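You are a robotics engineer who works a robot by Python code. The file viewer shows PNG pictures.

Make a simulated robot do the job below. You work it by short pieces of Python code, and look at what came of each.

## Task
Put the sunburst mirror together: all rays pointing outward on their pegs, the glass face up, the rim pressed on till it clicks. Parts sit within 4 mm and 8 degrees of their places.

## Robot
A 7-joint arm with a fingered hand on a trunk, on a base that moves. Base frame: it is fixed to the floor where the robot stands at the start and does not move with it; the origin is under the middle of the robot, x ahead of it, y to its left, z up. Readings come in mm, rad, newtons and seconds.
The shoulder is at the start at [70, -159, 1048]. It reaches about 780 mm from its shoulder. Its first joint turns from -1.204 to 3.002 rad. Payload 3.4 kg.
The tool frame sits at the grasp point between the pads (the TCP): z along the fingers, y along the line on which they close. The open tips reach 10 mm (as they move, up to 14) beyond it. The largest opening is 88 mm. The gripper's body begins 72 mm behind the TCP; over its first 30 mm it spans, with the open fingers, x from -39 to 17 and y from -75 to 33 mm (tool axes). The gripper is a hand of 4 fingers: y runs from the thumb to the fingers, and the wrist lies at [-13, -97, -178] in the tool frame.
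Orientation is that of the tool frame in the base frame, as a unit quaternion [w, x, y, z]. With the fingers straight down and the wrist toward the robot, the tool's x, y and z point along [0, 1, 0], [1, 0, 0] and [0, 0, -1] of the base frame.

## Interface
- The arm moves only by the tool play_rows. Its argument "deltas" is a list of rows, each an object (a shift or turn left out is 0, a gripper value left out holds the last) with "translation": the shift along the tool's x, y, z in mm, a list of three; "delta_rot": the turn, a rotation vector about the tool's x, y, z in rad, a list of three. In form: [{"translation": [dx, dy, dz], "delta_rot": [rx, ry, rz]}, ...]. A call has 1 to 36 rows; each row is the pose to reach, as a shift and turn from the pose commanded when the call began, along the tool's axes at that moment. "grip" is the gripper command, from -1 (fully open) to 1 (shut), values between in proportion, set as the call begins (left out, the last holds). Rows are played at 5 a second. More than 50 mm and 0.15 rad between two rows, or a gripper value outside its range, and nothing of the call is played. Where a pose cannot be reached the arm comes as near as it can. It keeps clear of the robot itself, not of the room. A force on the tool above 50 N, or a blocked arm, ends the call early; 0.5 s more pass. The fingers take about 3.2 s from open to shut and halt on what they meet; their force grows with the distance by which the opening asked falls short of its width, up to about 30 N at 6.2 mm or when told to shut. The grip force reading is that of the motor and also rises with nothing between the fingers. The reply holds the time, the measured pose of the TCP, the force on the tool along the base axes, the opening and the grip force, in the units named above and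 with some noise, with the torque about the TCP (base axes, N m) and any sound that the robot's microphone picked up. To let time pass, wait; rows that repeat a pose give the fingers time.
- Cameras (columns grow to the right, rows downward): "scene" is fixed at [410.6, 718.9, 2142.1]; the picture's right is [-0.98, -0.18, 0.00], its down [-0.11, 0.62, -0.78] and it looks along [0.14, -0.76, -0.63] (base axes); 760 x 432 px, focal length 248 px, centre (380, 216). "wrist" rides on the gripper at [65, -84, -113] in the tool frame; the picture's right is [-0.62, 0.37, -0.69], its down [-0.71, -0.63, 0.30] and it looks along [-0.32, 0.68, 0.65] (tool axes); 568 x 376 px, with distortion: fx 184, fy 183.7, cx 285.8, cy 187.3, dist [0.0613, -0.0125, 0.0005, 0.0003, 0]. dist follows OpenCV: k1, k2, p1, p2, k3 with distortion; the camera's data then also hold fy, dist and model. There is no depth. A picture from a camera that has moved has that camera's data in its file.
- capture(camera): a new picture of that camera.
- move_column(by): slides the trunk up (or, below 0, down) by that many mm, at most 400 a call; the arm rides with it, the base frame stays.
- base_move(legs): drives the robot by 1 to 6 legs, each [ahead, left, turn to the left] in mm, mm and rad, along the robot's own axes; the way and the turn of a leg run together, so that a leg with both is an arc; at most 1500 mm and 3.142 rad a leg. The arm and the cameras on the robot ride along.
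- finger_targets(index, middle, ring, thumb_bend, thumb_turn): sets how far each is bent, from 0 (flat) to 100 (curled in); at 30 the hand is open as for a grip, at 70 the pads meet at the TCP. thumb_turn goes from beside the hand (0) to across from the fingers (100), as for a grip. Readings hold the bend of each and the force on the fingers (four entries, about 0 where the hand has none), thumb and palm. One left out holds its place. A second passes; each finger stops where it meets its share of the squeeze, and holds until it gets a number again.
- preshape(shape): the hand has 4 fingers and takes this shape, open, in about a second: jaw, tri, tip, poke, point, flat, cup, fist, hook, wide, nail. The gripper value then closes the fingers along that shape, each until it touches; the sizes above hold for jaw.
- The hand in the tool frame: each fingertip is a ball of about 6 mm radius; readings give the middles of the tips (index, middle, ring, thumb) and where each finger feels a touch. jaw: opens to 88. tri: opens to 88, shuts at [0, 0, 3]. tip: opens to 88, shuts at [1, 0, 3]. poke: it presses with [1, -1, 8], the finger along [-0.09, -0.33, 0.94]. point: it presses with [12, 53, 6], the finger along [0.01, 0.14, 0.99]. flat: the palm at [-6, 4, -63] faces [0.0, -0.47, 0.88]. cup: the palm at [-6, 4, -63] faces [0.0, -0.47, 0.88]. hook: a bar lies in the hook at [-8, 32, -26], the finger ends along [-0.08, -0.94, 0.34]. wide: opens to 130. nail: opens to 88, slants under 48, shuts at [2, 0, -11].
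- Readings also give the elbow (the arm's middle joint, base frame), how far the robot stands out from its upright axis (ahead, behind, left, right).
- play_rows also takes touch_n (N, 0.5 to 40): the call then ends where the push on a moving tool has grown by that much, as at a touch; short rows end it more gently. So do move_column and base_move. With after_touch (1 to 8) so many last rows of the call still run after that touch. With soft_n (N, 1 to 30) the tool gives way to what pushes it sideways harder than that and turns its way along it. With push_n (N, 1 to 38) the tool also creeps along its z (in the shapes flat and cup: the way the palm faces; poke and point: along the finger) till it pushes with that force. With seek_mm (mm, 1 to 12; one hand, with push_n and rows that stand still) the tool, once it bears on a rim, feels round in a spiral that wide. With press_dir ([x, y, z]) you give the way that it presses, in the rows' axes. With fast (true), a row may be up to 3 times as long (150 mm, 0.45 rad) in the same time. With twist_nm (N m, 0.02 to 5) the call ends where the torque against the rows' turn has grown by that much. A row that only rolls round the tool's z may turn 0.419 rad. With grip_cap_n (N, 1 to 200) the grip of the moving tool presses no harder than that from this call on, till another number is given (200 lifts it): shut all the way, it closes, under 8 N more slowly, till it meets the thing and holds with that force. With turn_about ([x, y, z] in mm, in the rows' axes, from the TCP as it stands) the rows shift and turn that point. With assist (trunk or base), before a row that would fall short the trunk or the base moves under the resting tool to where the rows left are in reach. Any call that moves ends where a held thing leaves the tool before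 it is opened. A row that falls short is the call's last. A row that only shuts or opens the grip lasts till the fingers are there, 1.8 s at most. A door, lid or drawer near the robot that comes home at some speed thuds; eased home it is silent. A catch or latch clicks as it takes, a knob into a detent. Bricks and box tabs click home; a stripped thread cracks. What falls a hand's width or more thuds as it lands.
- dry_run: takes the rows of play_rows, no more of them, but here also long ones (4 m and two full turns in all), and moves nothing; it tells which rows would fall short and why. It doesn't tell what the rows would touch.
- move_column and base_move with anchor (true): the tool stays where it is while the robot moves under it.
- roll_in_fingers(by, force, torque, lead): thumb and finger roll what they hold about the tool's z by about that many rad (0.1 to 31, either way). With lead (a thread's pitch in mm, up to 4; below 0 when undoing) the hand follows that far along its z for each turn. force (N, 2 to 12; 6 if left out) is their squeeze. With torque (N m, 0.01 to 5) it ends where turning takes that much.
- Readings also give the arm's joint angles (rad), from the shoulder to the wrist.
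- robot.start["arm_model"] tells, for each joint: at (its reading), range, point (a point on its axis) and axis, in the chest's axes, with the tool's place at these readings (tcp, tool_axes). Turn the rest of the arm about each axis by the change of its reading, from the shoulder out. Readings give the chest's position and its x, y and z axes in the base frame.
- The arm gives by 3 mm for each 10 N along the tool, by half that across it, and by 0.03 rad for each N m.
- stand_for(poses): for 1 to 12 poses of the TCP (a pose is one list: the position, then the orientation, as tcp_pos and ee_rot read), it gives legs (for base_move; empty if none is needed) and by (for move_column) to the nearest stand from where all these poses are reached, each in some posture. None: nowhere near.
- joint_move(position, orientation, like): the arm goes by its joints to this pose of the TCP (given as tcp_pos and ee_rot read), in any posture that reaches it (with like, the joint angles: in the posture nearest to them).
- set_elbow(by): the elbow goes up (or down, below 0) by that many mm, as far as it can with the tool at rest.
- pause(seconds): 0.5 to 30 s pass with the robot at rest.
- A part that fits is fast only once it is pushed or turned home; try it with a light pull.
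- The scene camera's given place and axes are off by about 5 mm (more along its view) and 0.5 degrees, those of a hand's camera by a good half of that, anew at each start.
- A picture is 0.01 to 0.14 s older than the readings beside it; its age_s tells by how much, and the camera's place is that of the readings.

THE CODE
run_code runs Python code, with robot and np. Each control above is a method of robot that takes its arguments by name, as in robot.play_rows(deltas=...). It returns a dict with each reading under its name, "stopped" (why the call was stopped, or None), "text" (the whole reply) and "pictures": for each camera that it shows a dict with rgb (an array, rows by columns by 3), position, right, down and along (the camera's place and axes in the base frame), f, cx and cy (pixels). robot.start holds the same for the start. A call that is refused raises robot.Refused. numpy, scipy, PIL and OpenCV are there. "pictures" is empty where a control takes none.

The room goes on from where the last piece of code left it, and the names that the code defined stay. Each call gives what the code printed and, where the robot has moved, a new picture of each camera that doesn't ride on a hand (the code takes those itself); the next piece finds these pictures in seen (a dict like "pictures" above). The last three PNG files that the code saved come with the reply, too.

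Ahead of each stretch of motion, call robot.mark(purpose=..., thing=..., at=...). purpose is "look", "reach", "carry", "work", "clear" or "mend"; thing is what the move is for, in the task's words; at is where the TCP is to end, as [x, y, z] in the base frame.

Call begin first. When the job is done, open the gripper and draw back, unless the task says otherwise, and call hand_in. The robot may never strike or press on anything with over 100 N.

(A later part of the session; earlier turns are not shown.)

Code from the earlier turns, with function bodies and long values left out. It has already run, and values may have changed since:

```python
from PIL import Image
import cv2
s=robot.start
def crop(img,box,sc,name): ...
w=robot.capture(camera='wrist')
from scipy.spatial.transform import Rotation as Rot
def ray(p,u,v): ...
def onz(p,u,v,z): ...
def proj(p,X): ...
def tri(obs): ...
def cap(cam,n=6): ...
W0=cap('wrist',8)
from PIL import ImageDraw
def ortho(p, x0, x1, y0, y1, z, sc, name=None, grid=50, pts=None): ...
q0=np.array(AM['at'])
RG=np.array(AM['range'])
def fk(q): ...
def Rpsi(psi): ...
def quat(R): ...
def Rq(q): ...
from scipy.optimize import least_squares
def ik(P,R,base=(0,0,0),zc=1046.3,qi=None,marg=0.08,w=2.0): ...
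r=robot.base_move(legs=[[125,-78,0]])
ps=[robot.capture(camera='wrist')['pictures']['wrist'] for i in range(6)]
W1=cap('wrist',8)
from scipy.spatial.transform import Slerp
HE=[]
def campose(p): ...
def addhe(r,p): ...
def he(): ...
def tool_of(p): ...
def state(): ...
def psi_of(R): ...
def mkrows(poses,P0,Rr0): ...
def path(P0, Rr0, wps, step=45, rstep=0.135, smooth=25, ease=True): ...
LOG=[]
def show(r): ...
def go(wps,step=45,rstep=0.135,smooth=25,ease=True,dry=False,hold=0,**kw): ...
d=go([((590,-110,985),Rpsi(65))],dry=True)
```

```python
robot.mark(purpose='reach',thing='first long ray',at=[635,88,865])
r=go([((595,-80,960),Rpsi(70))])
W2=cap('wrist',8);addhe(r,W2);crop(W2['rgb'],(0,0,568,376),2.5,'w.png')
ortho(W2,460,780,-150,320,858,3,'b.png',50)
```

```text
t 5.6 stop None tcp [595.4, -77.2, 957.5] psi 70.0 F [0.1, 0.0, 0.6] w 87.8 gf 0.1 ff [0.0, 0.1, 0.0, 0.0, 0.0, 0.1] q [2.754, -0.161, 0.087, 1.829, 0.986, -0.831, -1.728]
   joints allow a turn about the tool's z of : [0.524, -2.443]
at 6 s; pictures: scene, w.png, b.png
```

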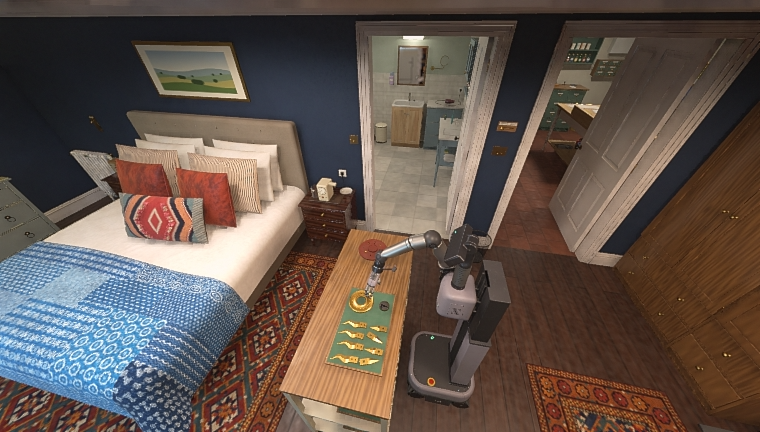

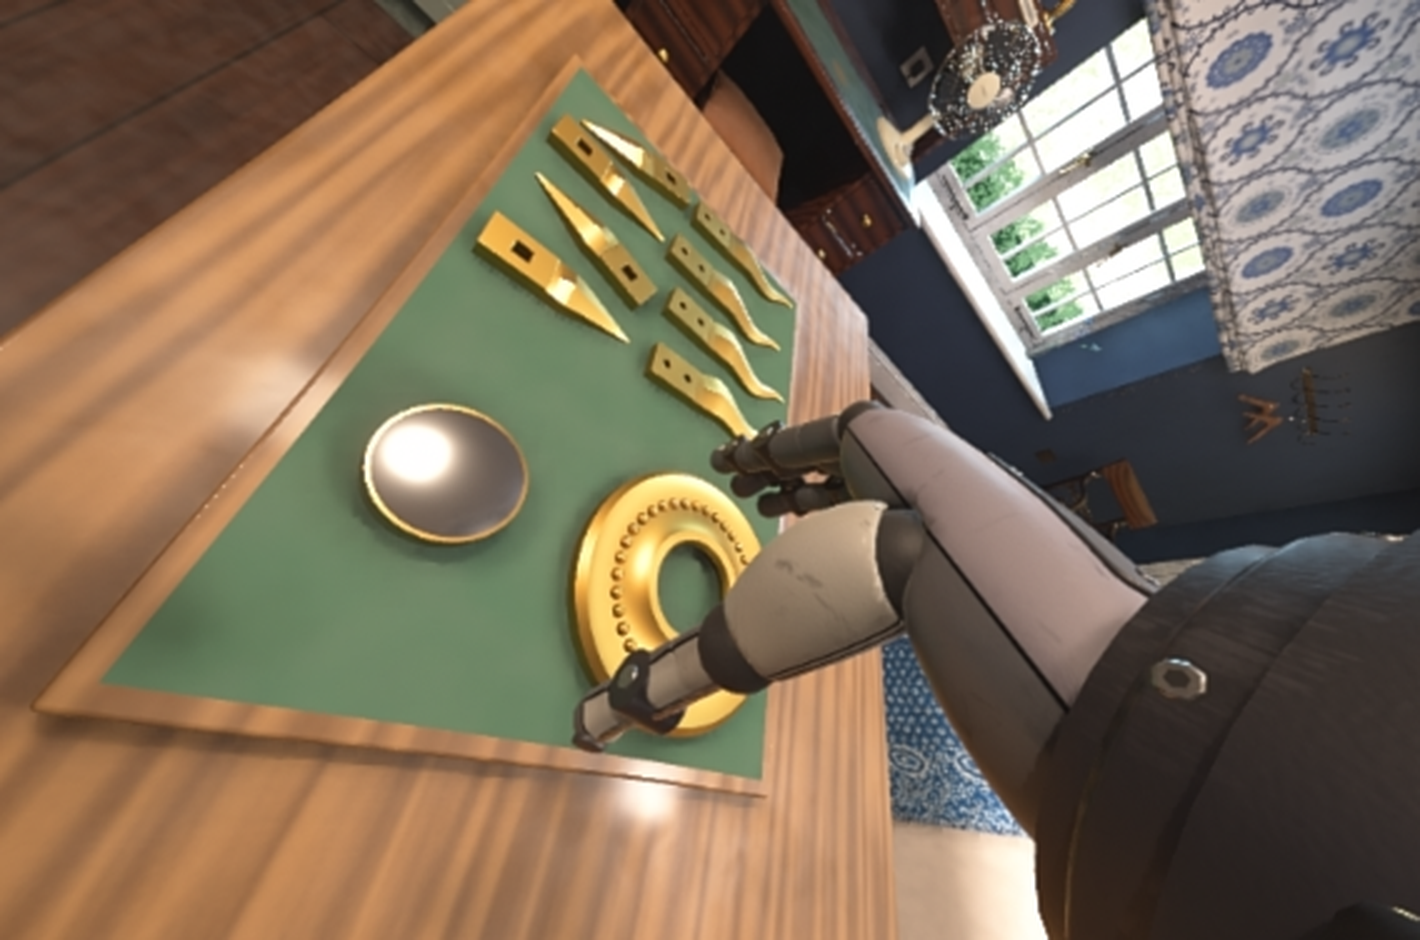

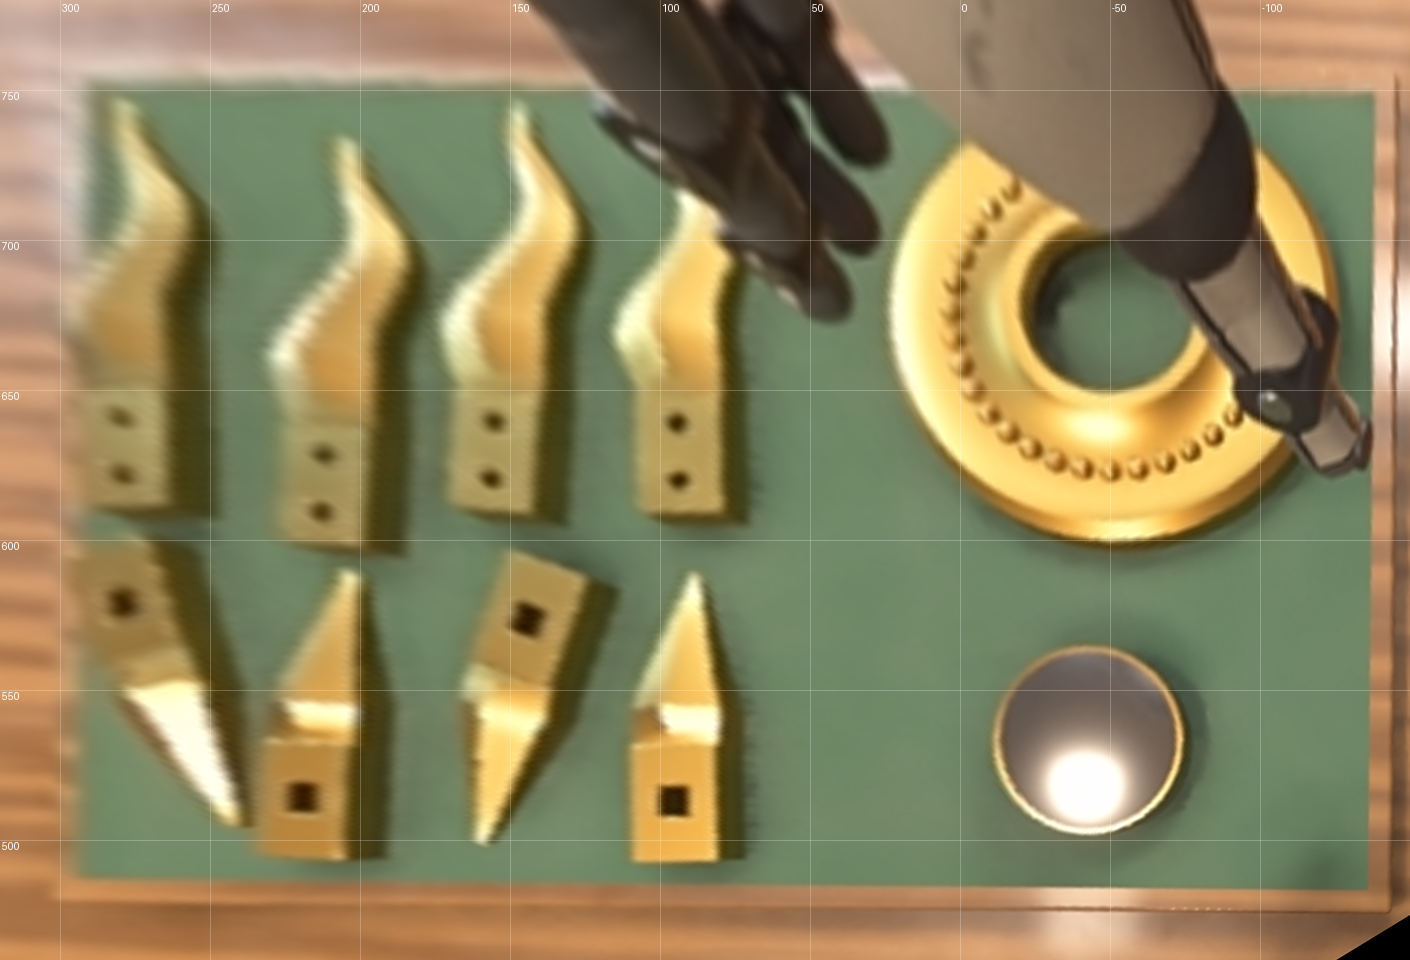

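```python
robot.mark(purpose='reach',thing='first long ray',at=[640,88,865])
r=robot.preshape(shape='tri');print(r['fingertips'],r['bend'])
r=go([((640,86,900),Rpsi(90))],grip=0.05)
print(r['fingertips'],r['bend'])
W3=cap('wrist',8);addhe(r,W3);crop(W3['rgb'],(0,0,568,376),2.5,'w.png')
ortho(W3,460,780,-50,320,858,3.5,'b.png',50)
print([h[0] for h in HE])
```

```text
[[7.2, 49.3, 2.3], [-7.2, 50.4, 2.5], [-21.3, -6.3, -41.2], [0.3, -49.5, 0.7]] [31.0, 30.0, 91.0, 30.0, 97.0]
t 8.3 stop None tcp [638.6, 86.9, 901.5] psi 89.9 F [0.4, -0.1, 0.3] w 40.7 gf 0.0 ff [0.0, 0.0, 0.0, 0.0, 0.0, 0.1] q [2.236, -0.255, 0.445, 1.157, 0.518, -0.84, -1.433]
   joints allow a turn about the tool's z of : [0.349, -0.524]
[[6.5, 26.1, 3.0], [-7.2, 26.7, 2.8], [-20.7, -5.8, -46.0], [0.0, -26.3, 1.8]] [51.0, 51.0, 95.0, 51.0, 100.0]
[array([  65.42,  -85.3 , -112.82]), array([  65.42,  -84.9 , -113.72]), array([  66.05,  -86.06, -114.35]), array([  65.25,  -86.21, -112.44])]
at 8 s; pictures: scene, w.png, b.png
```

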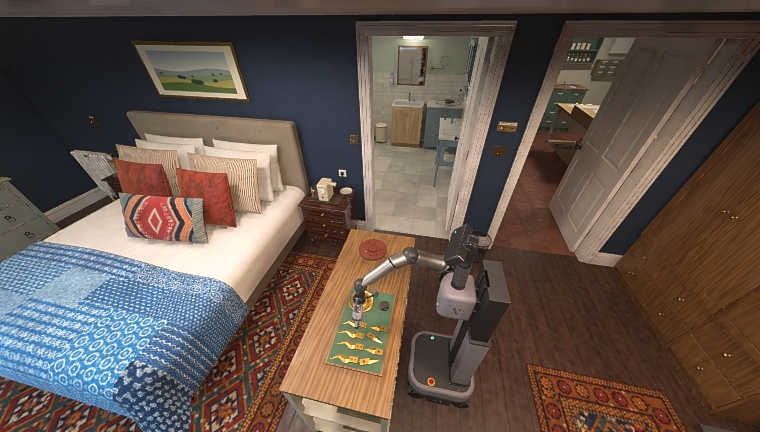

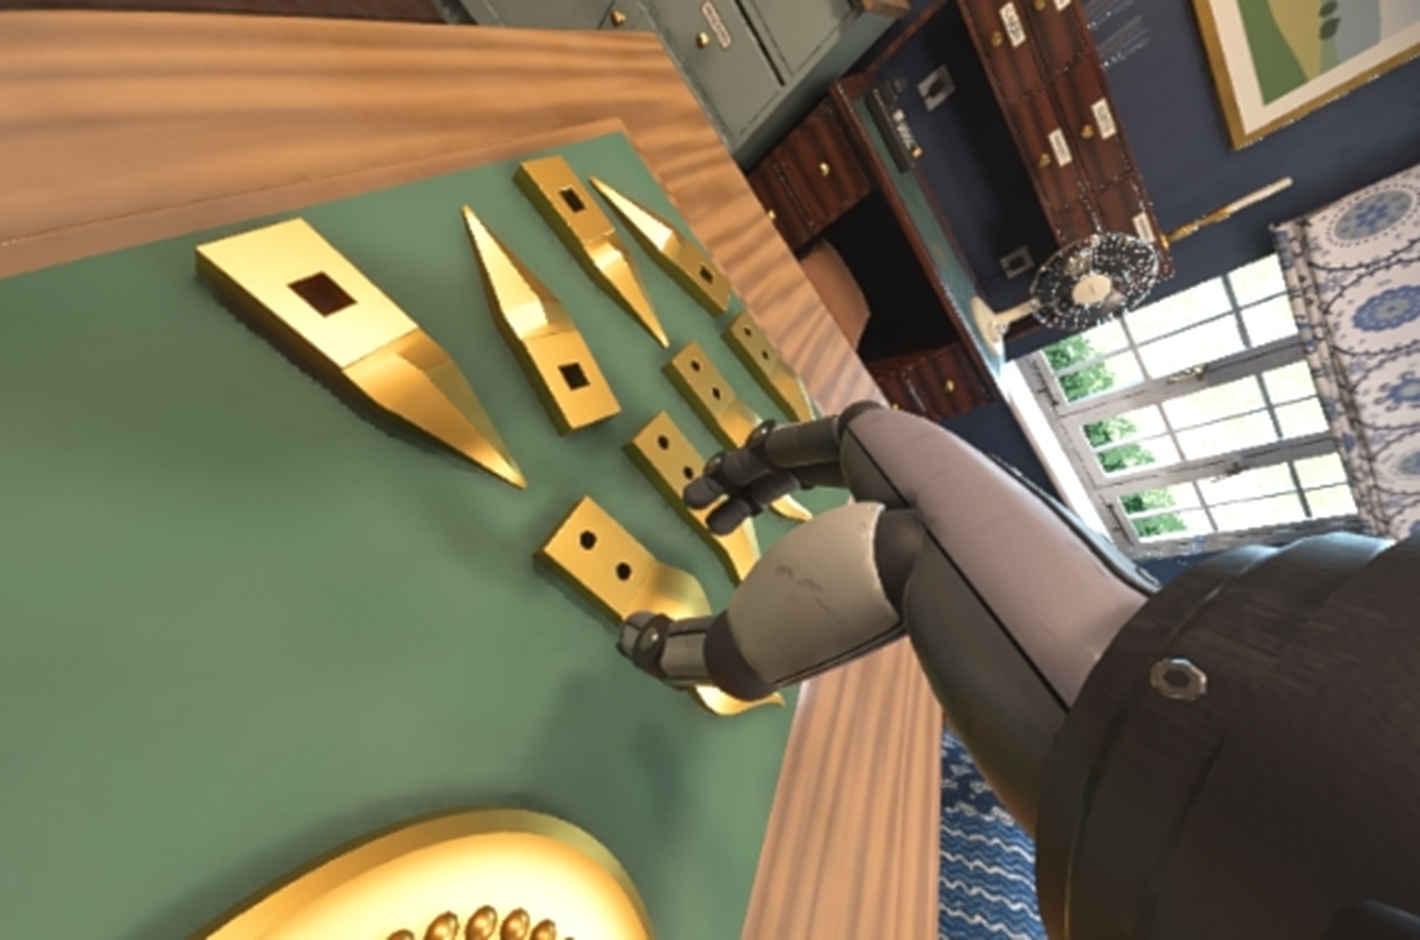

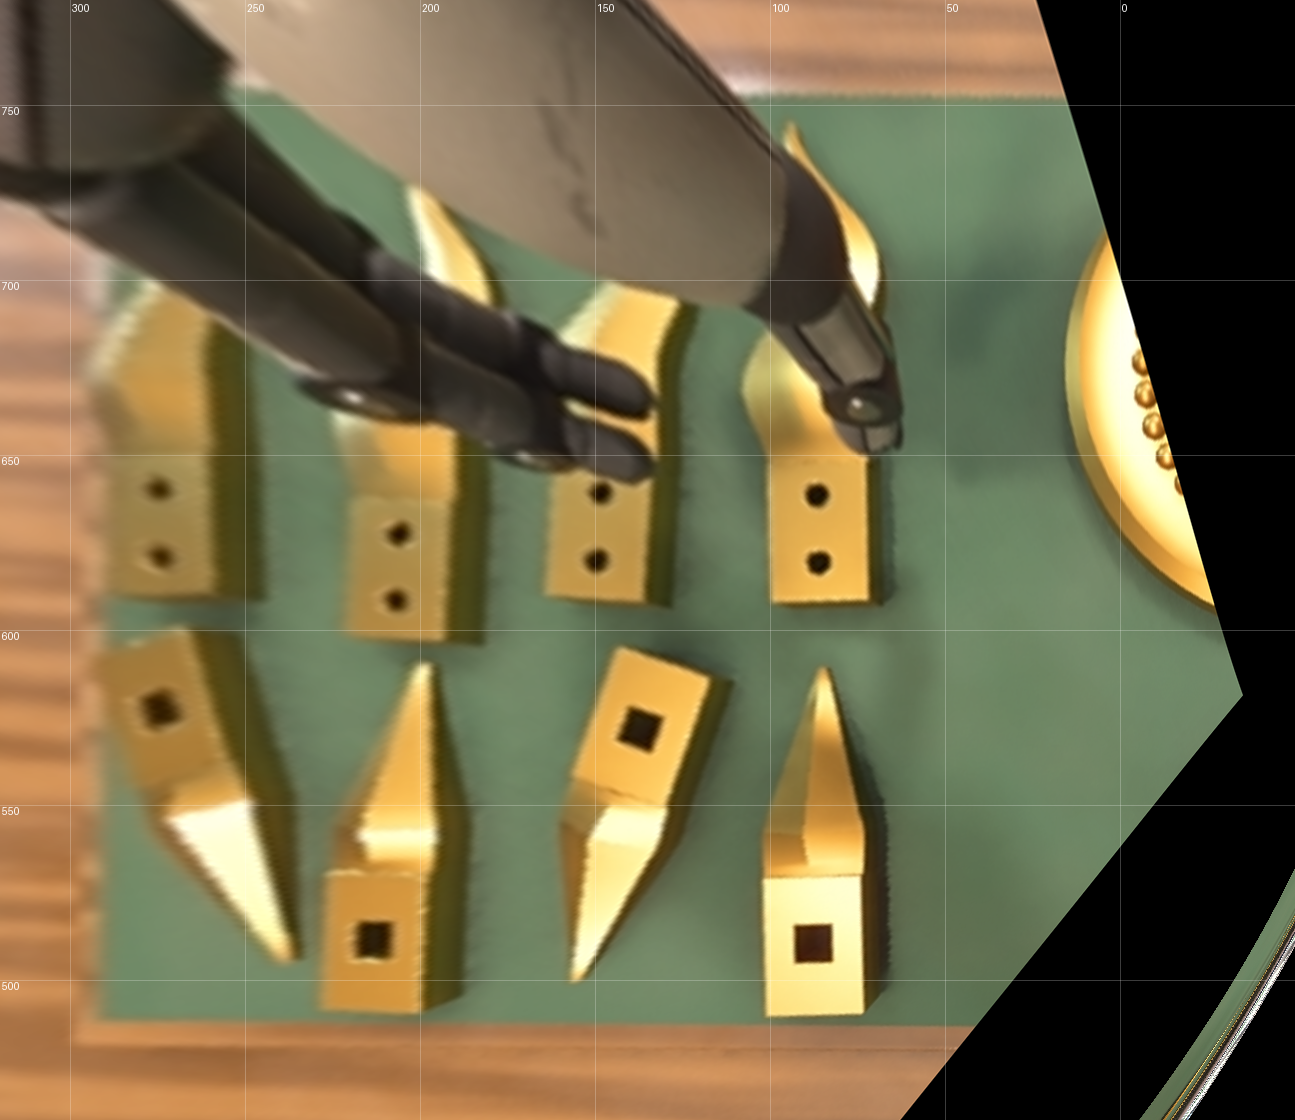

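```python
from scipy import ndimage as ndi
def blob(p,X,rad=8,sc=6):
    # centre of a dark hole near world point X; returns pixel and point on plane z=X[2]
    X=np.array(X,float)
    for it in range(2):
        g=np.arange(-rad,rad+1e-6,1/sc);A,B=np.meshgrid(g,g,indexing='ij')
        P=np.stack([X[0]+A.ravel(),X[1]+B.ravel(),np.full(A.size,X[2])],-1)
        uv=proj(p,P).reshape(*A.shape,2).astype(np.float32)
        im=cv2.remap(p['rgb'][...,0].astype(np.float32),uv[...,0],uv[...,1],cv2.INTER_CUBIC)
        rr=np.hypot(A,B);inner=np.where(rr<rad*.6,im,1e9);i0=np.unravel_index(inner.argmin(),im.shape)
        bg=np.median(im[(rr>rad*.8)&(rr<rad)]);m=im<(bg+im[i0])/2
        lab,_=ndi.label(m);m=lab==lab[i0]
        X=X+[A[m].mean(),B[m].mean(),0]
    return proj(p,X)[0],X,m.sum()/sc**2
g2={'L1a':(620,94),'L1b':(639,94),'L2a':(620,156),'L2b':(639,155),'L3a':(609,213),'L3b':(628,212),'L4a':(622,279),'L4b':(641,280),'S1':(513,95),'S2':(573,145),'S3':(514,219),'S4':(579,279)}
g3={'L1a':(619,86),'L1b':(638,87),'L2a':(620,150),'L3a':(609,207),'L3b':(628,206),'L4a':(621,274),'L4b':(640,275),'S1':(510,88),'S2':(571,137),'S3':(511,213),'S4':(577,274)}
OBS=[]
for k in g3:
    rad=8 if k[0]=='L' else 11
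    a=blob(W2,(*g2[k],858),rad);b=blob(W3,(*g3[k],858),rad)
    OBS+= [(W2,k,a[0]),(W3,k,b[0])]
    print(k,a[1],b[1],'area %.1f %.1f'%(a[2],b[2]),tri([(W2,*a[0]),(W3,*b[0])]))
print(tool_of(W3),tool_of(W2))
ortho(W3,590,680,50,130,858,10,'a.png',10)
ortho(W1,580,810,-580,-350,858,4.5,'b.png',20)
```

```text
L1a [619.97  93.86 858.  ] [619.32  86.14 858.  ] area 24.8 32.8 (array([614.34,  79.74, 870.69]), [1.3615857371669193, 1.3615857371670095])
L1b [639.07  94.45 858.  ] [638.55  86.66 858.  ] area 27.0 31.9 (array([631.56,  79.34, 871.86]), [1.213612817484478, 1.2136128174846348])
L2a [620.43 156.37 858.  ] [619.88 149.59 858.  ] area 25.1 29.1 (array([615.47, 140.12, 869.04]), [1.479698464588359, 1.4796984645883262])
L3a [609.42 212.9  858.  ] [608.49 206.79 858.  ] area 30.1 23.4 (array([606.15, 198.6 , 865.56]), [1.3694558081899681, 1.36945580819004])
L3b [628.47 212.07 858.  ] [627.46 205.96 858.  ] area 28.4 24.4 (array([623.45, 194.83, 867.6 ]), [1.2925324174272521, 1.2925324174272874])
L4a [621.78 279.13 858.  ] [620.95 273.86 858.  ] area 31.9 24.2 (array([619.64, 269.42, 861.81]), [1.1815443168378312, 1.18154431683772])
L4b [640.78 279.94 858.  ] [640.23 274.59 858.  ] area 34.7 26.3 (array([638.62, 270.95, 861.38]), [1.2718093670020314, 1.271809367002023])
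S1 [513.06  95.56 858.  ] [510.48  87.73 858.  ] area 92.6 114.1 (array([513.42,  83.24, 868.03]), [1.312614163076067, 1.3126141630761572])
S2 [573.53 144.2  858.  ] [571.76 137.13 858.  ] area 84.4 105.2 (array([570.98, 129.63, 868.  ]), [1.2991464477783872, 1.2991464477782997])
S3 [514.25 219.16 858.  ] [511.61 213.26 858.  ] area 80.6 96.2 (array([514.15, 203.96, 866.04]), [1.0385885775649444, 1.038588577565013])
S4 [578.97 278.88 858.  ] [577.42 274.23 858.  ] area 62.6 74.6 (array([577.08, 266.7 , 863.31]), [0.9130809409596442, 0.9130809409594548])
(array([638.87,  86.53, 900.77]), array([[-1.,  0., -0.],
       [ 0.,  1.,  0.],
       [ 0.,  0., -1.]])) (array([594.41, -77.56, 958.17]), array([[-0.94,  0.34, -0.  ],
       [ 0.34,  0.94, -0.  ],
       [ 0.  , -0.  , -1.  ]]))
at 8 s; pictures: a.png, b.png
```

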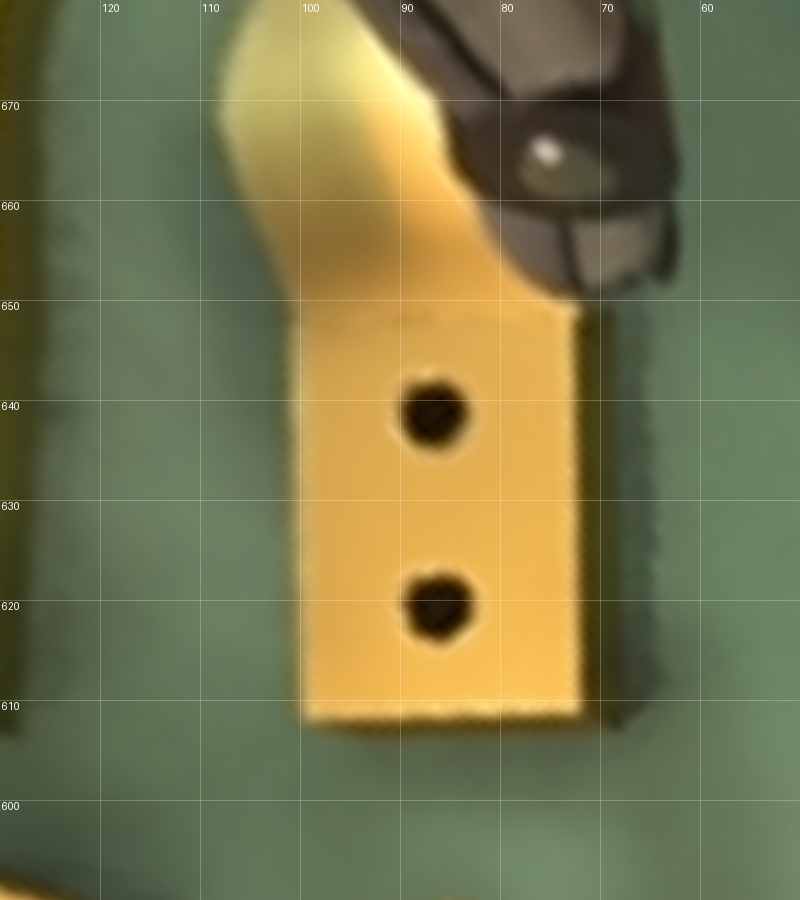

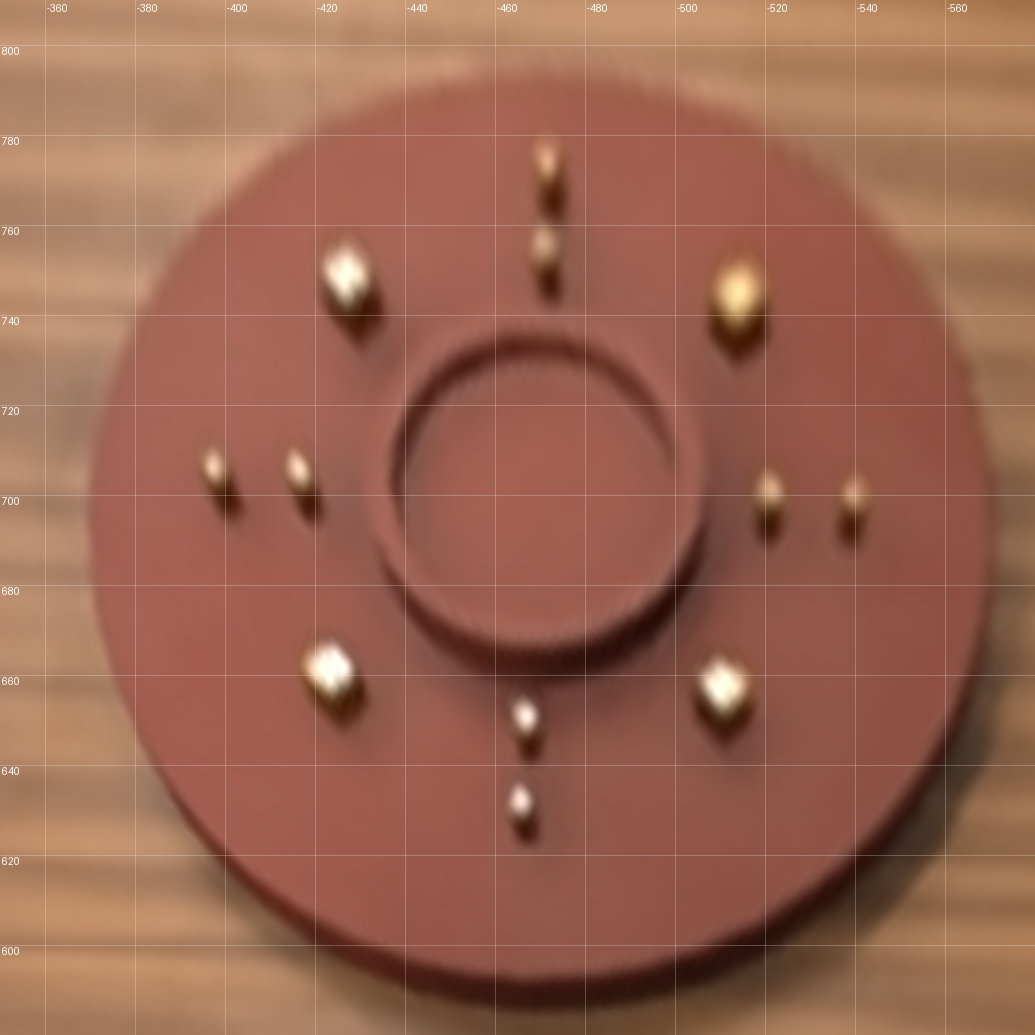

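```python
def overlay(p,box,sc,name,circ=(),pts=(),lines=()):
    im=Image.fromarray(p['rgb']).crop(box);im=im.resize((im.width*sc,im.height*sc),Image.BICUBIC);d=ImageDraw.Draw(im)
    tr=lambda uv:[((u+.5-box[0])*sc,(v+.5-box[1])*sc) for u,v in uv]
    for C,rad in circ:
        n=C-p['position'];n/=np.linalg.norm(n);a=np.cross(n,[0,0,1.]);a/=np.linalg.norm(a);b=np.cross(n,a)
        t=np.linspace(0,2*np.pi,40);d.line(tr(proj(p,C+rad*(np.outer(np.cos(t),a)+np.outer(np.sin(t),b)))),fill=(0,255,255))
    for q in pts:
        (u,v),=tr(proj(p,q));d.line([(u-4,v),(u+4,v)],fill=(255,0,255));d.line([(u,v-4),(u,v+4)],fill=(255,0,255))
    for L in lines: d.line(tr(proj(p,np.array(L))),fill=(0,255,255))
    im.save(name)
P,R=tool_of(W3);ft3=np.array(r['fingertips'])
overlay(W3,(205,165,325,285),9,'a.png',[(P+R@f,6) for f in ft3])
P,R=tool_of(W2)
overlay(W2,(205,160,345,310),7,'b.png',[(P+R@f,6) for f in np.array(s['fingertips'])])
```

```text
at 8 s; pictures: a.png, b.png
```

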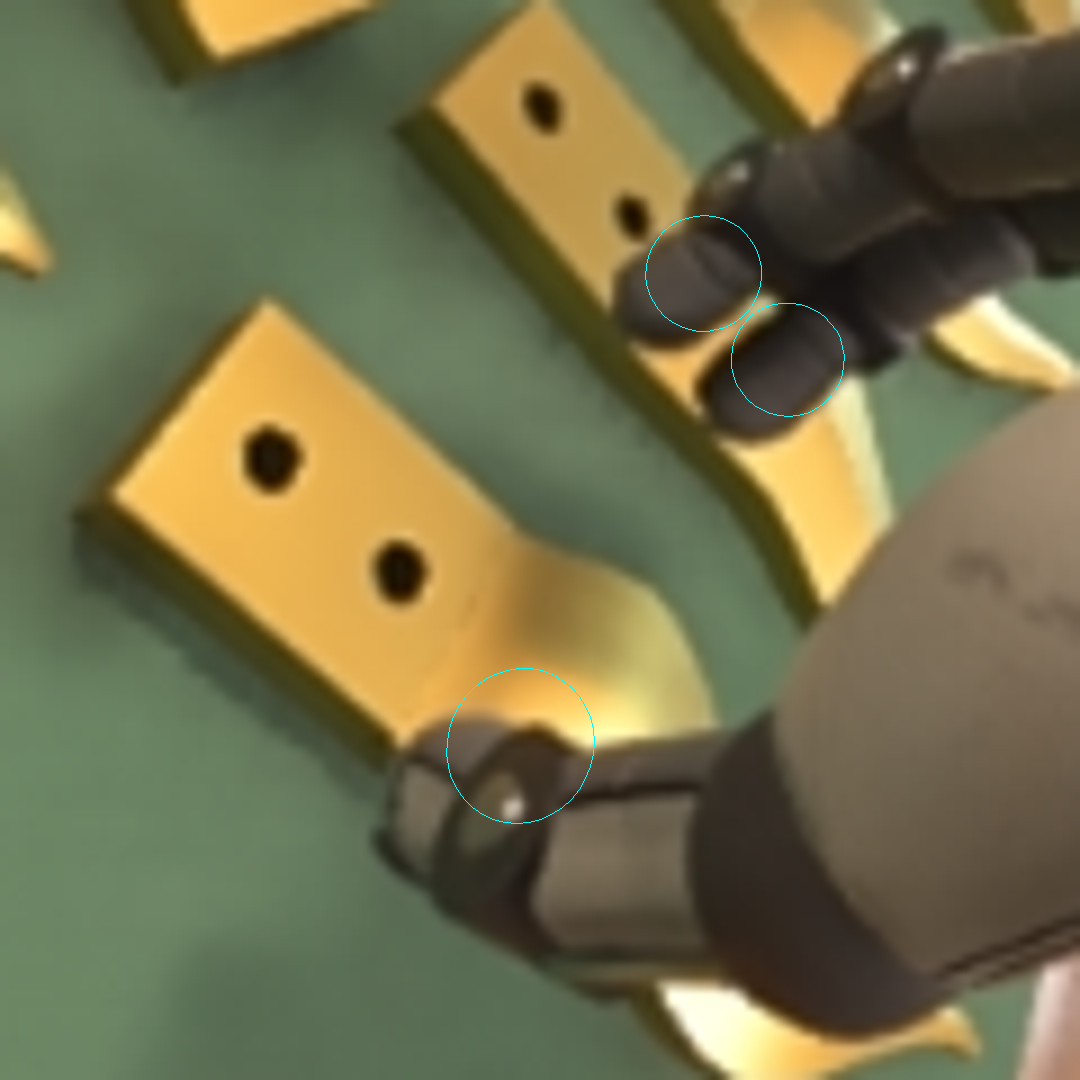

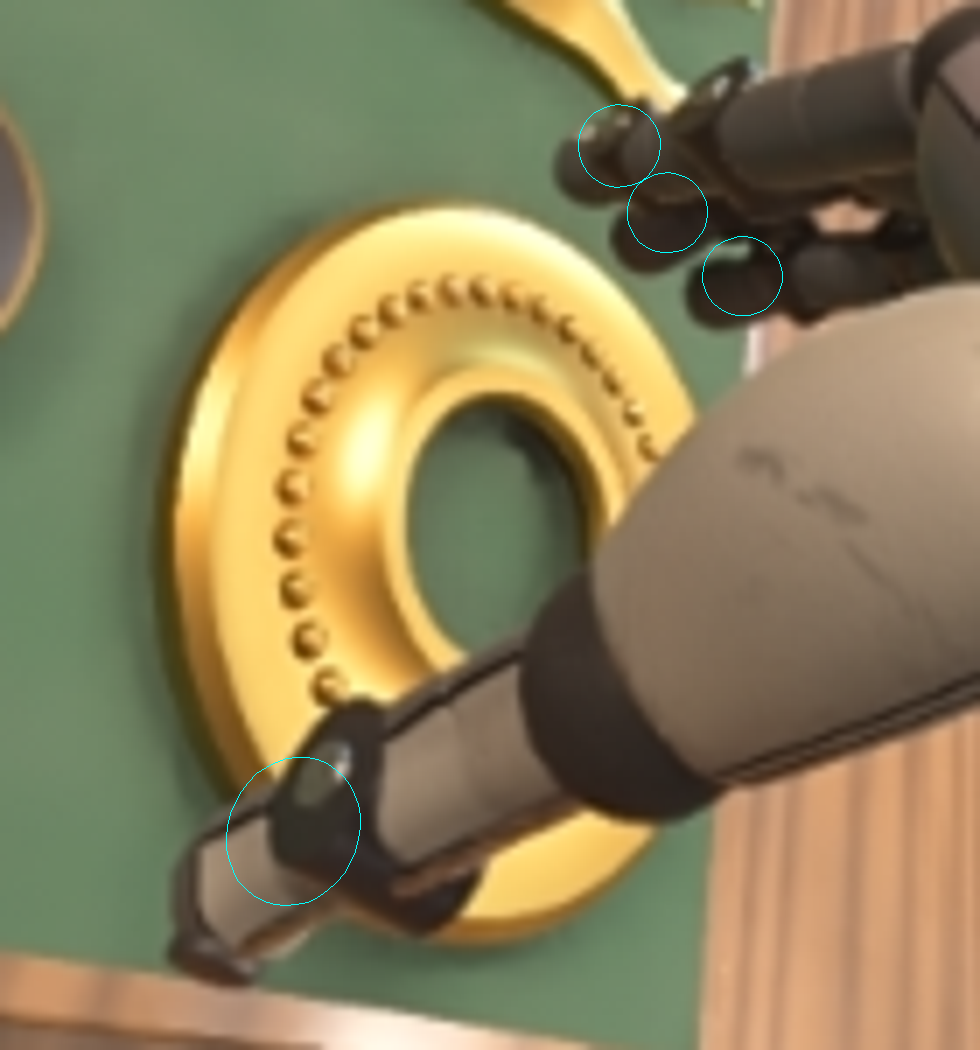

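```python
CAL=np.zeros(6)
def cal(p,c=None):
    if c is None:c=CAL
    raw=p.get('raw',p)
    o,Rc=campose(raw);Rn=Rc@cv2.Rodrigues(np.array(c[3:6],float))[0];q=dict(raw);q['raw']=raw
    q['position']=o+Rc@c[:3];q['right'],q['down'],q['along']=Rn.T
    return q
# hand mask
HM=np.full((376,568),255,np.uint8)
cv2.fillPoly(HM,[np.array([[222,290],[240,240],[268,190],[285,165],[350,152],[470,205],[568,205],[568,376],[400,376],[360,270],[240,310]])],0)
def rectify(p,Rv,f=420,W=1300,H=1000):
    u,v=np.meshgrid(np.arange(W),np.arange(H));d=np.stack([(u-W/2)/f,(v-H/2)/f,np.ones_like(u)],-1).reshape(-1,3)@Rv.T
    ok=(d@p['along'])/np.linalg.norm(d,axis=1)>0.45
    uv=proj(p,p['position']+d*1000);uv[~ok]=-100;uv=uv.reshape(H,W,2).astype(np.float32)
    return cv2.remap(p['rgb'],uv[...,0],uv[...,1],cv2.INTER_CUBIC),cv2.erode(cv2.remap(HM,uv[...,0],uv[...,1],cv2.INTER_NEAREST),np.ones((15,15))),uv
def match(a,b,tol=2.5):
    z=a['along']+b['along'];z/=np.linalg.norm(z);x=np.cross(z,[0,0,1.]);x/=np.linalg.norm(x);Rv=np.stack([x,np.cross(z,x),z],1)
    A=rectify(a,Rv);B=rectify(b,Rv);sf=cv2.SIFT_create()
    ka,da=sf.detectAndCompute(cv2.cvtColor(A[0],cv2.COLOR_RGB2GRAY),A[1]);kb,db=sf.detectAndCompute(cv2.cvtColor(B[0],cv2.COLOR_RGB2GRAY),B[1])
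    out=[];sn=set()
    for m,n in cv2.BFMatcher().knnMatch(da,db,k=2):
        if m.distance<.7*n.distance and ka[m.queryIdx].size<14:
            pa,pb=ka[m.queryIdx].pt,kb[m.trainIdx].pt
            if pa in sn: continue
            sn.add(pa)
            ua=np.array([ndi.map_coordinates(A[2][...,j],[[pa[1]],[pa[0]]],order=1)[0] for j in (0,1)],float);ub=np.array([ndi.map_coordinates(B[2][...,j],[[pb[1]],[pb[0]]],order=1)[0] for j in (0,1)],float)
            o1,d1=ray(a,*ua);o2,d2=ray(b,*ub);nn=np.cross(o2-o1,d1);nn/=np.linalg.norm(nn)
            if abs(nn@d2)*184<tol: out.append((ua,ub))
    return out
EP=[(W0,W1,match(W0,W1)),(W2,W3,match(W2,W3,4))]
print([len(e[2]) for e in EP])
def und(p,uv):
    K=np.array([[p['f'],0,p['cx']],[0,p['fy'],p['cy']],[0,0,1.]])
    x=cv2.undistortPointsIter(np.array(uv,float).reshape(-1,1,2),K,np.array(p['dist']),None,None,(3,100,1e-9))[:,0]
    d=np.c_[x,np.ones(len(x))];return d/np.linalg.norm(d,axis=1)[:,None]
def bundle(prior=np.zeros(6),sig=np.array([3,3,3,.006,.006,.006]),zfix=None):
    keys=sorted({k for _,k,_ in OBS})
    ob=[(p,k,und(p,uv)[0]) for p,k,uv in OBS]
    ep=[(a,b,und(a,[m[0] for m in M]),und(b,[m[1] for m in M])) for a,b,M in EP]
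    def f(x,ret=False):
        c=x[:6];z=x[6];res=list((c-prior)/sig);cc={}
        def g(p):
            if id(p) not in cc: cc[id(p)]=campose(cal(p,c))
            return cc[id(p)]
        for p,k,d in ob:
            o,Rc=g(p);i=keys.index(k);v=Rc.T@(np.r_[x[7+2*i:9+2*i],z]-o);res+=list((v[:2]/v[2]-d[:2]/d[2])*184/.2)
        for a,b,da,db in ep:
            o1,R1=g(a);o2,R2=g(b);n=np.cross(o2-o1,da@R1.T);n/=np.linalg.norm(n,axis=1)[:,None];e=np.sum(n*(db@R2.T),1)*184/.5
            res+=list(np.sign(e)*np.sqrt(np.log1p(e*e)))
        if zfix: res.append((z-zfix[0])/zfix[1])
        return np.array(res)
    x0=np.r_[CAL,866,np.ravel([[onz(p,*uv,866)[:2] for p,kk,uv in OBS if kk==k][0] for k in keys])]
    so=least_squares(f,x0,x_scale='jac');sd=np.sqrt(np.diag(np.linalg.inv(so.jac.T@so.jac)))
    print('t',so.x[:3],'+-',sd[:3],'rot deg',np.degrees(so.x[3:6]),'+-',np.degrees(sd[3:6]),'z %.2f +- %.2f'%(so.x[6],sd[6]),'rms px',np.sqrt(np.mean(so.fun[6:6+2*len(ob)]**2))*.2)
    return so.x[:6],so.x[6],{k:so.x[7+2*i:9+2*i] for i,k in enumerate(keys)}
c,z,H=bundle();print(H)
c2,z2,H2=bundle(np.array([3.5,-3,0,0,0,0]),np.array([1.5,1.5,3,.006,.006,.006]));print(H2)
```

```text
[116, 75]
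t [7.19 2.17 6.8 ] +- [2.55 2.55 2.4 ] rot deg [ 0.14  0.36 -0.44] +- [0.17 0.15 0.17] z 867.49 +- 3.15 rms px 0.06749196297484253
{'L1a': array([625.74,  87.89]), 'L1b': array([643.98,  88.57]), 'L2a': array([626.01, 147.94]), 'L3a': array([615.06, 202.03]), 'L3b': array([633.14, 201.51]), 'L4a': array([626.64, 265.99]), 'L4b': array([644.96, 267.09]), 'S1': array([523.42,  88.4 ]), 'S2': array([580.72, 135.54]), 'S3': array([523.78, 206.59]), 'S4': array([585.44, 265.29])}
t [ 5.49 -2.06  6.94] +- [1.43 1.43 2.23] rot deg [ 0.09  0.25 -0.55] +- [0.16 0.14 0.16] z 868.68 +- 2.21 rms px 0.06934631944016667
{'L1a': array([621.3 ,  88.97]), 'L1b': array([639.37,  89.68]), 'L2a': array([621.44, 148.32]), 'L3a': array([610.49, 201.68]), 'L3b': array([628.39, 201.19]), 'L4a': array([621.82, 264.68]), 'L4b': array([639.92, 265.77]), 'S1': array([519.92,  89.35]), 'S2': array([576.63, 136.02]), 'S3': array([520.2 , 206.06]), 'S4': array([581.1 , 263.93])}
at 8 s; pictures: none, as the robot has not moved
```

```python
CAL=c2
robot.mark(purpose='reach',thing='first long ray',at=[638,89,868])
r=go([((638,89,881),Rpsi(92))],step=12,touch_n=4)
W4=cap('wrist',8);addhe(r,W4)
print(tool_of(W4)[0])
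for k in ['L1a','L1b','L2a','L3a','L3b','S1','S2','S3']:
    b=blob(cal(W4),(*H2[k],z2),7.5 if k[0]=='L' else 10.5);print(k,b[1][:2]-H2[k],b[2])
crop(W4['rgb'],(0,0,568,376),2.5,'w.png')
```

```text
t 9.7 stop None tcp [639.1, 88.1, 883.0] psi 92.3 F [-0.4, -0.2, 0.2] w 41.1 gf 0.1 ff [0.0, 0.0, 0.0, 0.0, 0.0, 0.0] q [2.168, -0.234, 0.49, 1.131, 0.429, -0.822, -1.442]
   joints allow a turn about the tool's z of : [0.349, -0.524]
[639.22  88.06 882.23]
L1a [-0.1   0.12] 29.5
L1b [-0.01  0.05] 28.194444444444443
L2a [-0.01  0.39] 23.305555555555557
L3a [-0.12  0.68] 21.805555555555557
L3b [-0.03  0.61] 21.75
S1 [-0.57  0.1 ] 100.75
S2 [-0.4   0.37] 91.11111111111111
S3 [-0.68  0.75] 82.72222222222223
at 10 s; pictures: scene, w.png
```

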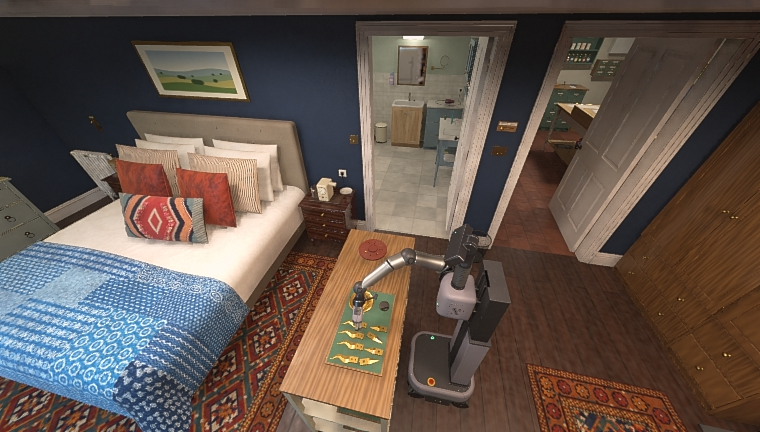

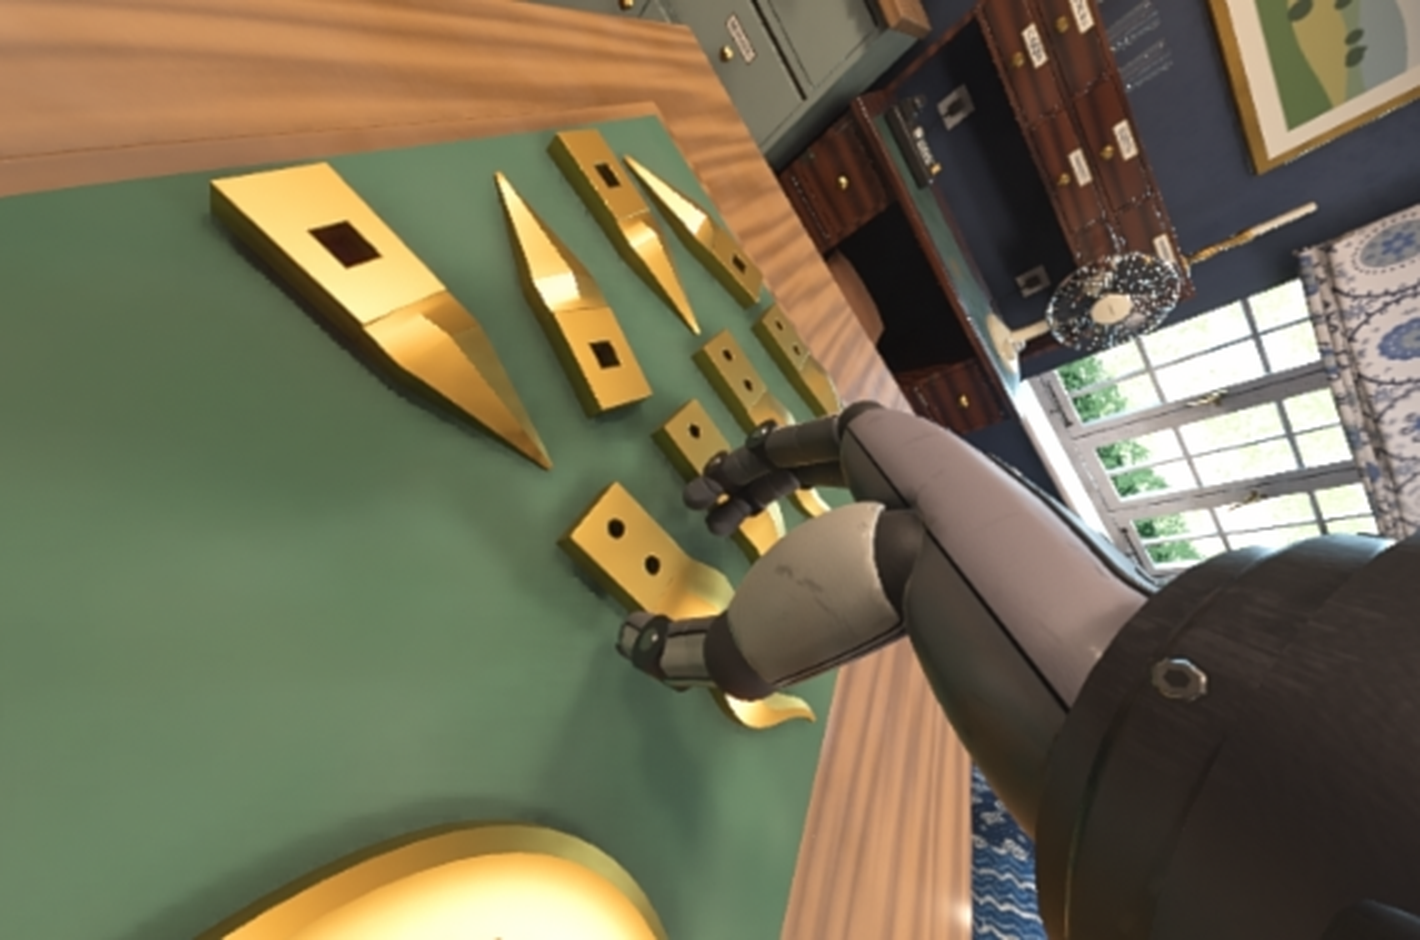

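```python
for k in ['L1a','L1b','L2a','L3a','L3b','S1','S2','S3']:
    b=blob(cal(W4),(*H2[k],z2),7.5 if k[0]=='L' else 10.5);OBS.append((W4,k,b[0]))
r=go([((638.3,89.3,876),Rpsi(92.2)),((638.3,89.3,864),Rpsi(92.2))],step=2,smooth=2,ease=False,touch_n=2.5)
print(r['text'])
W5=cap('wrist',8);addhe(r,W5)
print(tool_of(W5)[0])
crop(W5['rgb'],(180,150,340,310),6,'w.png')
```

```text
t 11.8 stop stopped in row 8: the force on the tool changed by as much as was asked; the commanded pose now lies on the row's line, as far along as the tool got tcp [639.5, 88.9, 872.9] psi 92.3 F [0.2, 0.4, 0.8] w 41.2 gf 0.1 ff [0.0, 0.4, 0.0, 0.1, 0.0, 0.1] q [2.149, -0.232, 0.492, 1.138, 0.426, -0.803, -1.452]
   joints allow a turn about the tool's z of : [0.349, -0.524]
   stopped in row 8 : the force on the tool changed by as much as was asked; the commanded pose now lies on the row's line, as far along as the tool got
t: 11.8
tcp_pos: [639.5, 88.9, 872.9]
ee_rot: [0.002, -0.02, 1.0, 0.0]
wrist_force: [0.2, 0.4, 0.8]
ft_torque: [0.0, 0.02, 0.01]
width: 41.2
grasp_force: 0.1
shape: tri
bend: [51.0, 51.0, 95.0, 50.0, 100.0]
finger forces: [0.0, 0.4, 0.0, 0.1, 0.0, 0.1]
fingertips: [[6.6, 27.4, 3.1], [-8.4, 26.3, 3.3], [-20.7, -5.8, -46.0], [0.0, -26.3, 1.8]]
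joint angles: [2.149, -0.232, 0.492, 1.138, 0.426, -0.803, -1.452]
elbow: [434.1, -160.2, 1173.5]
joints allow a turn about the tool's z of: [0.349, -0.524]
trunk travel left (down, up): [-671.0, 169.0]
robot x, y, heading: [124.7, -79.9, 0.002]
stands out: [576.0, 253.0, 262.0, 262.0]
chest position: [125.8, -78.1, 1046.8]
chest axes: [[1.0, 0.0, -0.0009], [0.0, 1.0, 0.0003], [0.0009, -0.0003, 1.0]]
stopped in row 8: the force on the tool changed by as much as was asked; the commanded pose now lies on the row's line, as far along as the tool got
[639.06  88.63 873.01]
at 12 s; pictures: scene, w.png
```

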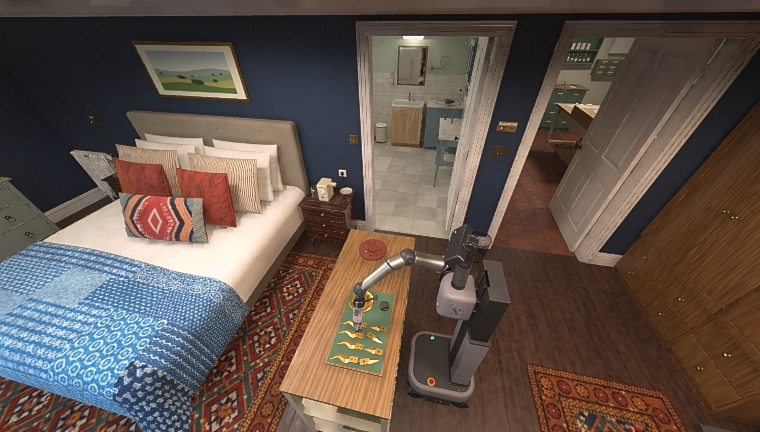

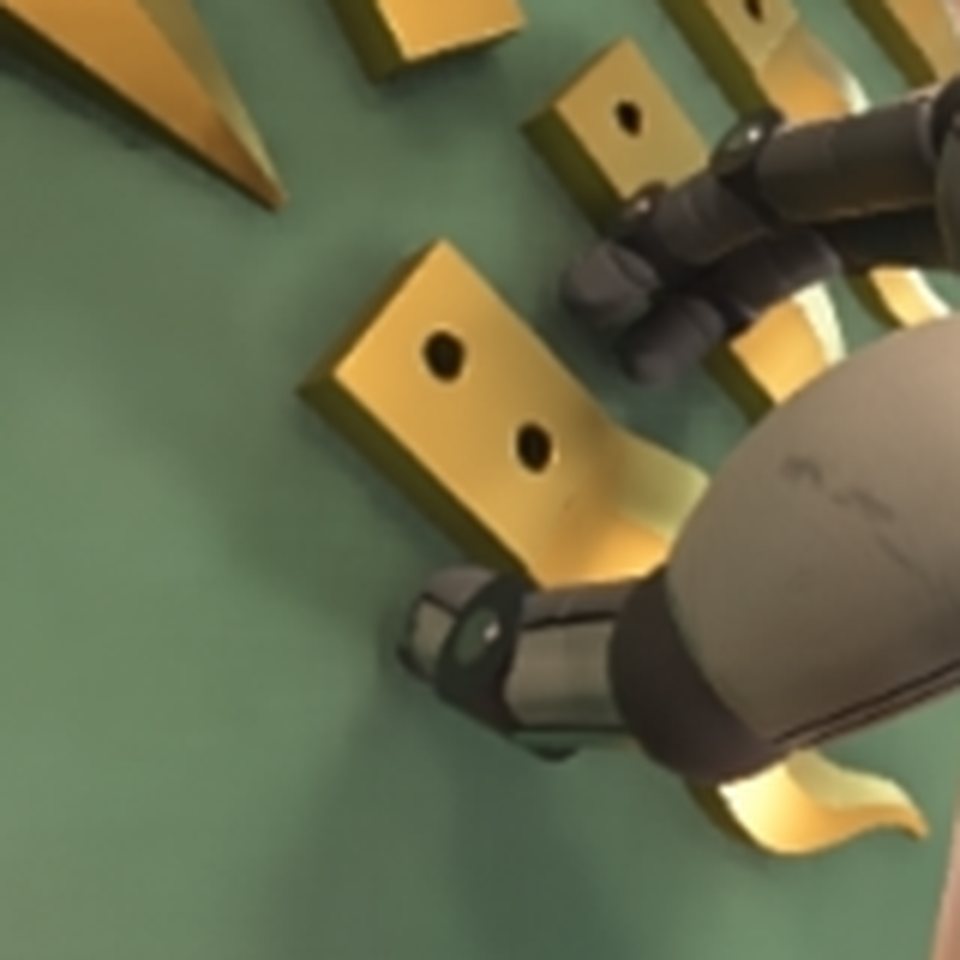

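```python
for k in ['L1a','L1b','L2a','S1','S2','S3']:
    b=blob(cal(W5),(*H2[k],z2),7.5 if k[0]=='L' else 10.5);OBS.append((W5,k,b[0]))
r=robot.play_rows(deltas=[{'translation':[0,0,0]}],grip=1,grip_cap_n=12);show(r);print(r['fingertips'])
W6=cap('wrist',8);addhe(r,W6)
print(tool_of(W6)[0])
for k in ['L1a','L1b']:
    b=blob(cal(W6),(*H2[k],z2),7.5);print(k,b[1][:2]-H2[k],b[2])
crop(W6['rgb'],(180,150,340,310),6,'w.png')
```

```text
t 13.6 stop None tcp [638.5, 89.2, 871.6] psi 92.3 F [-0.2, 0.8, -0.2] w 21.9 gf 12.0 ff [6.1, 4.6, 0.1, 0.0, 11.7, 0.0] q [2.147, -0.236, 0.49, 1.133, 0.426, -0.805, -1.45]
   mean force : [0.05, 0.2, 1.21]
   touch : [[7.0, 10.2, 3.4], [-8.0, 12.1, 2.5], None, [1.1, -15.0, 4.0]]
   joints allow a turn about the tool's z of : [0.349, -0.524]
[[6.6, 14.7, 3.8], [-7.7, 14.7, 3.3], [-21.0, -6.0, -50.6], [0.2, -19.6, 2.7]]
[638.4   91.11 871.98]
L1a [-0.43  5.99] 28.72222222222222
L1b [-0.28  5.47] 29.88888888888889
at 14 s; pictures: scene, w.png
```

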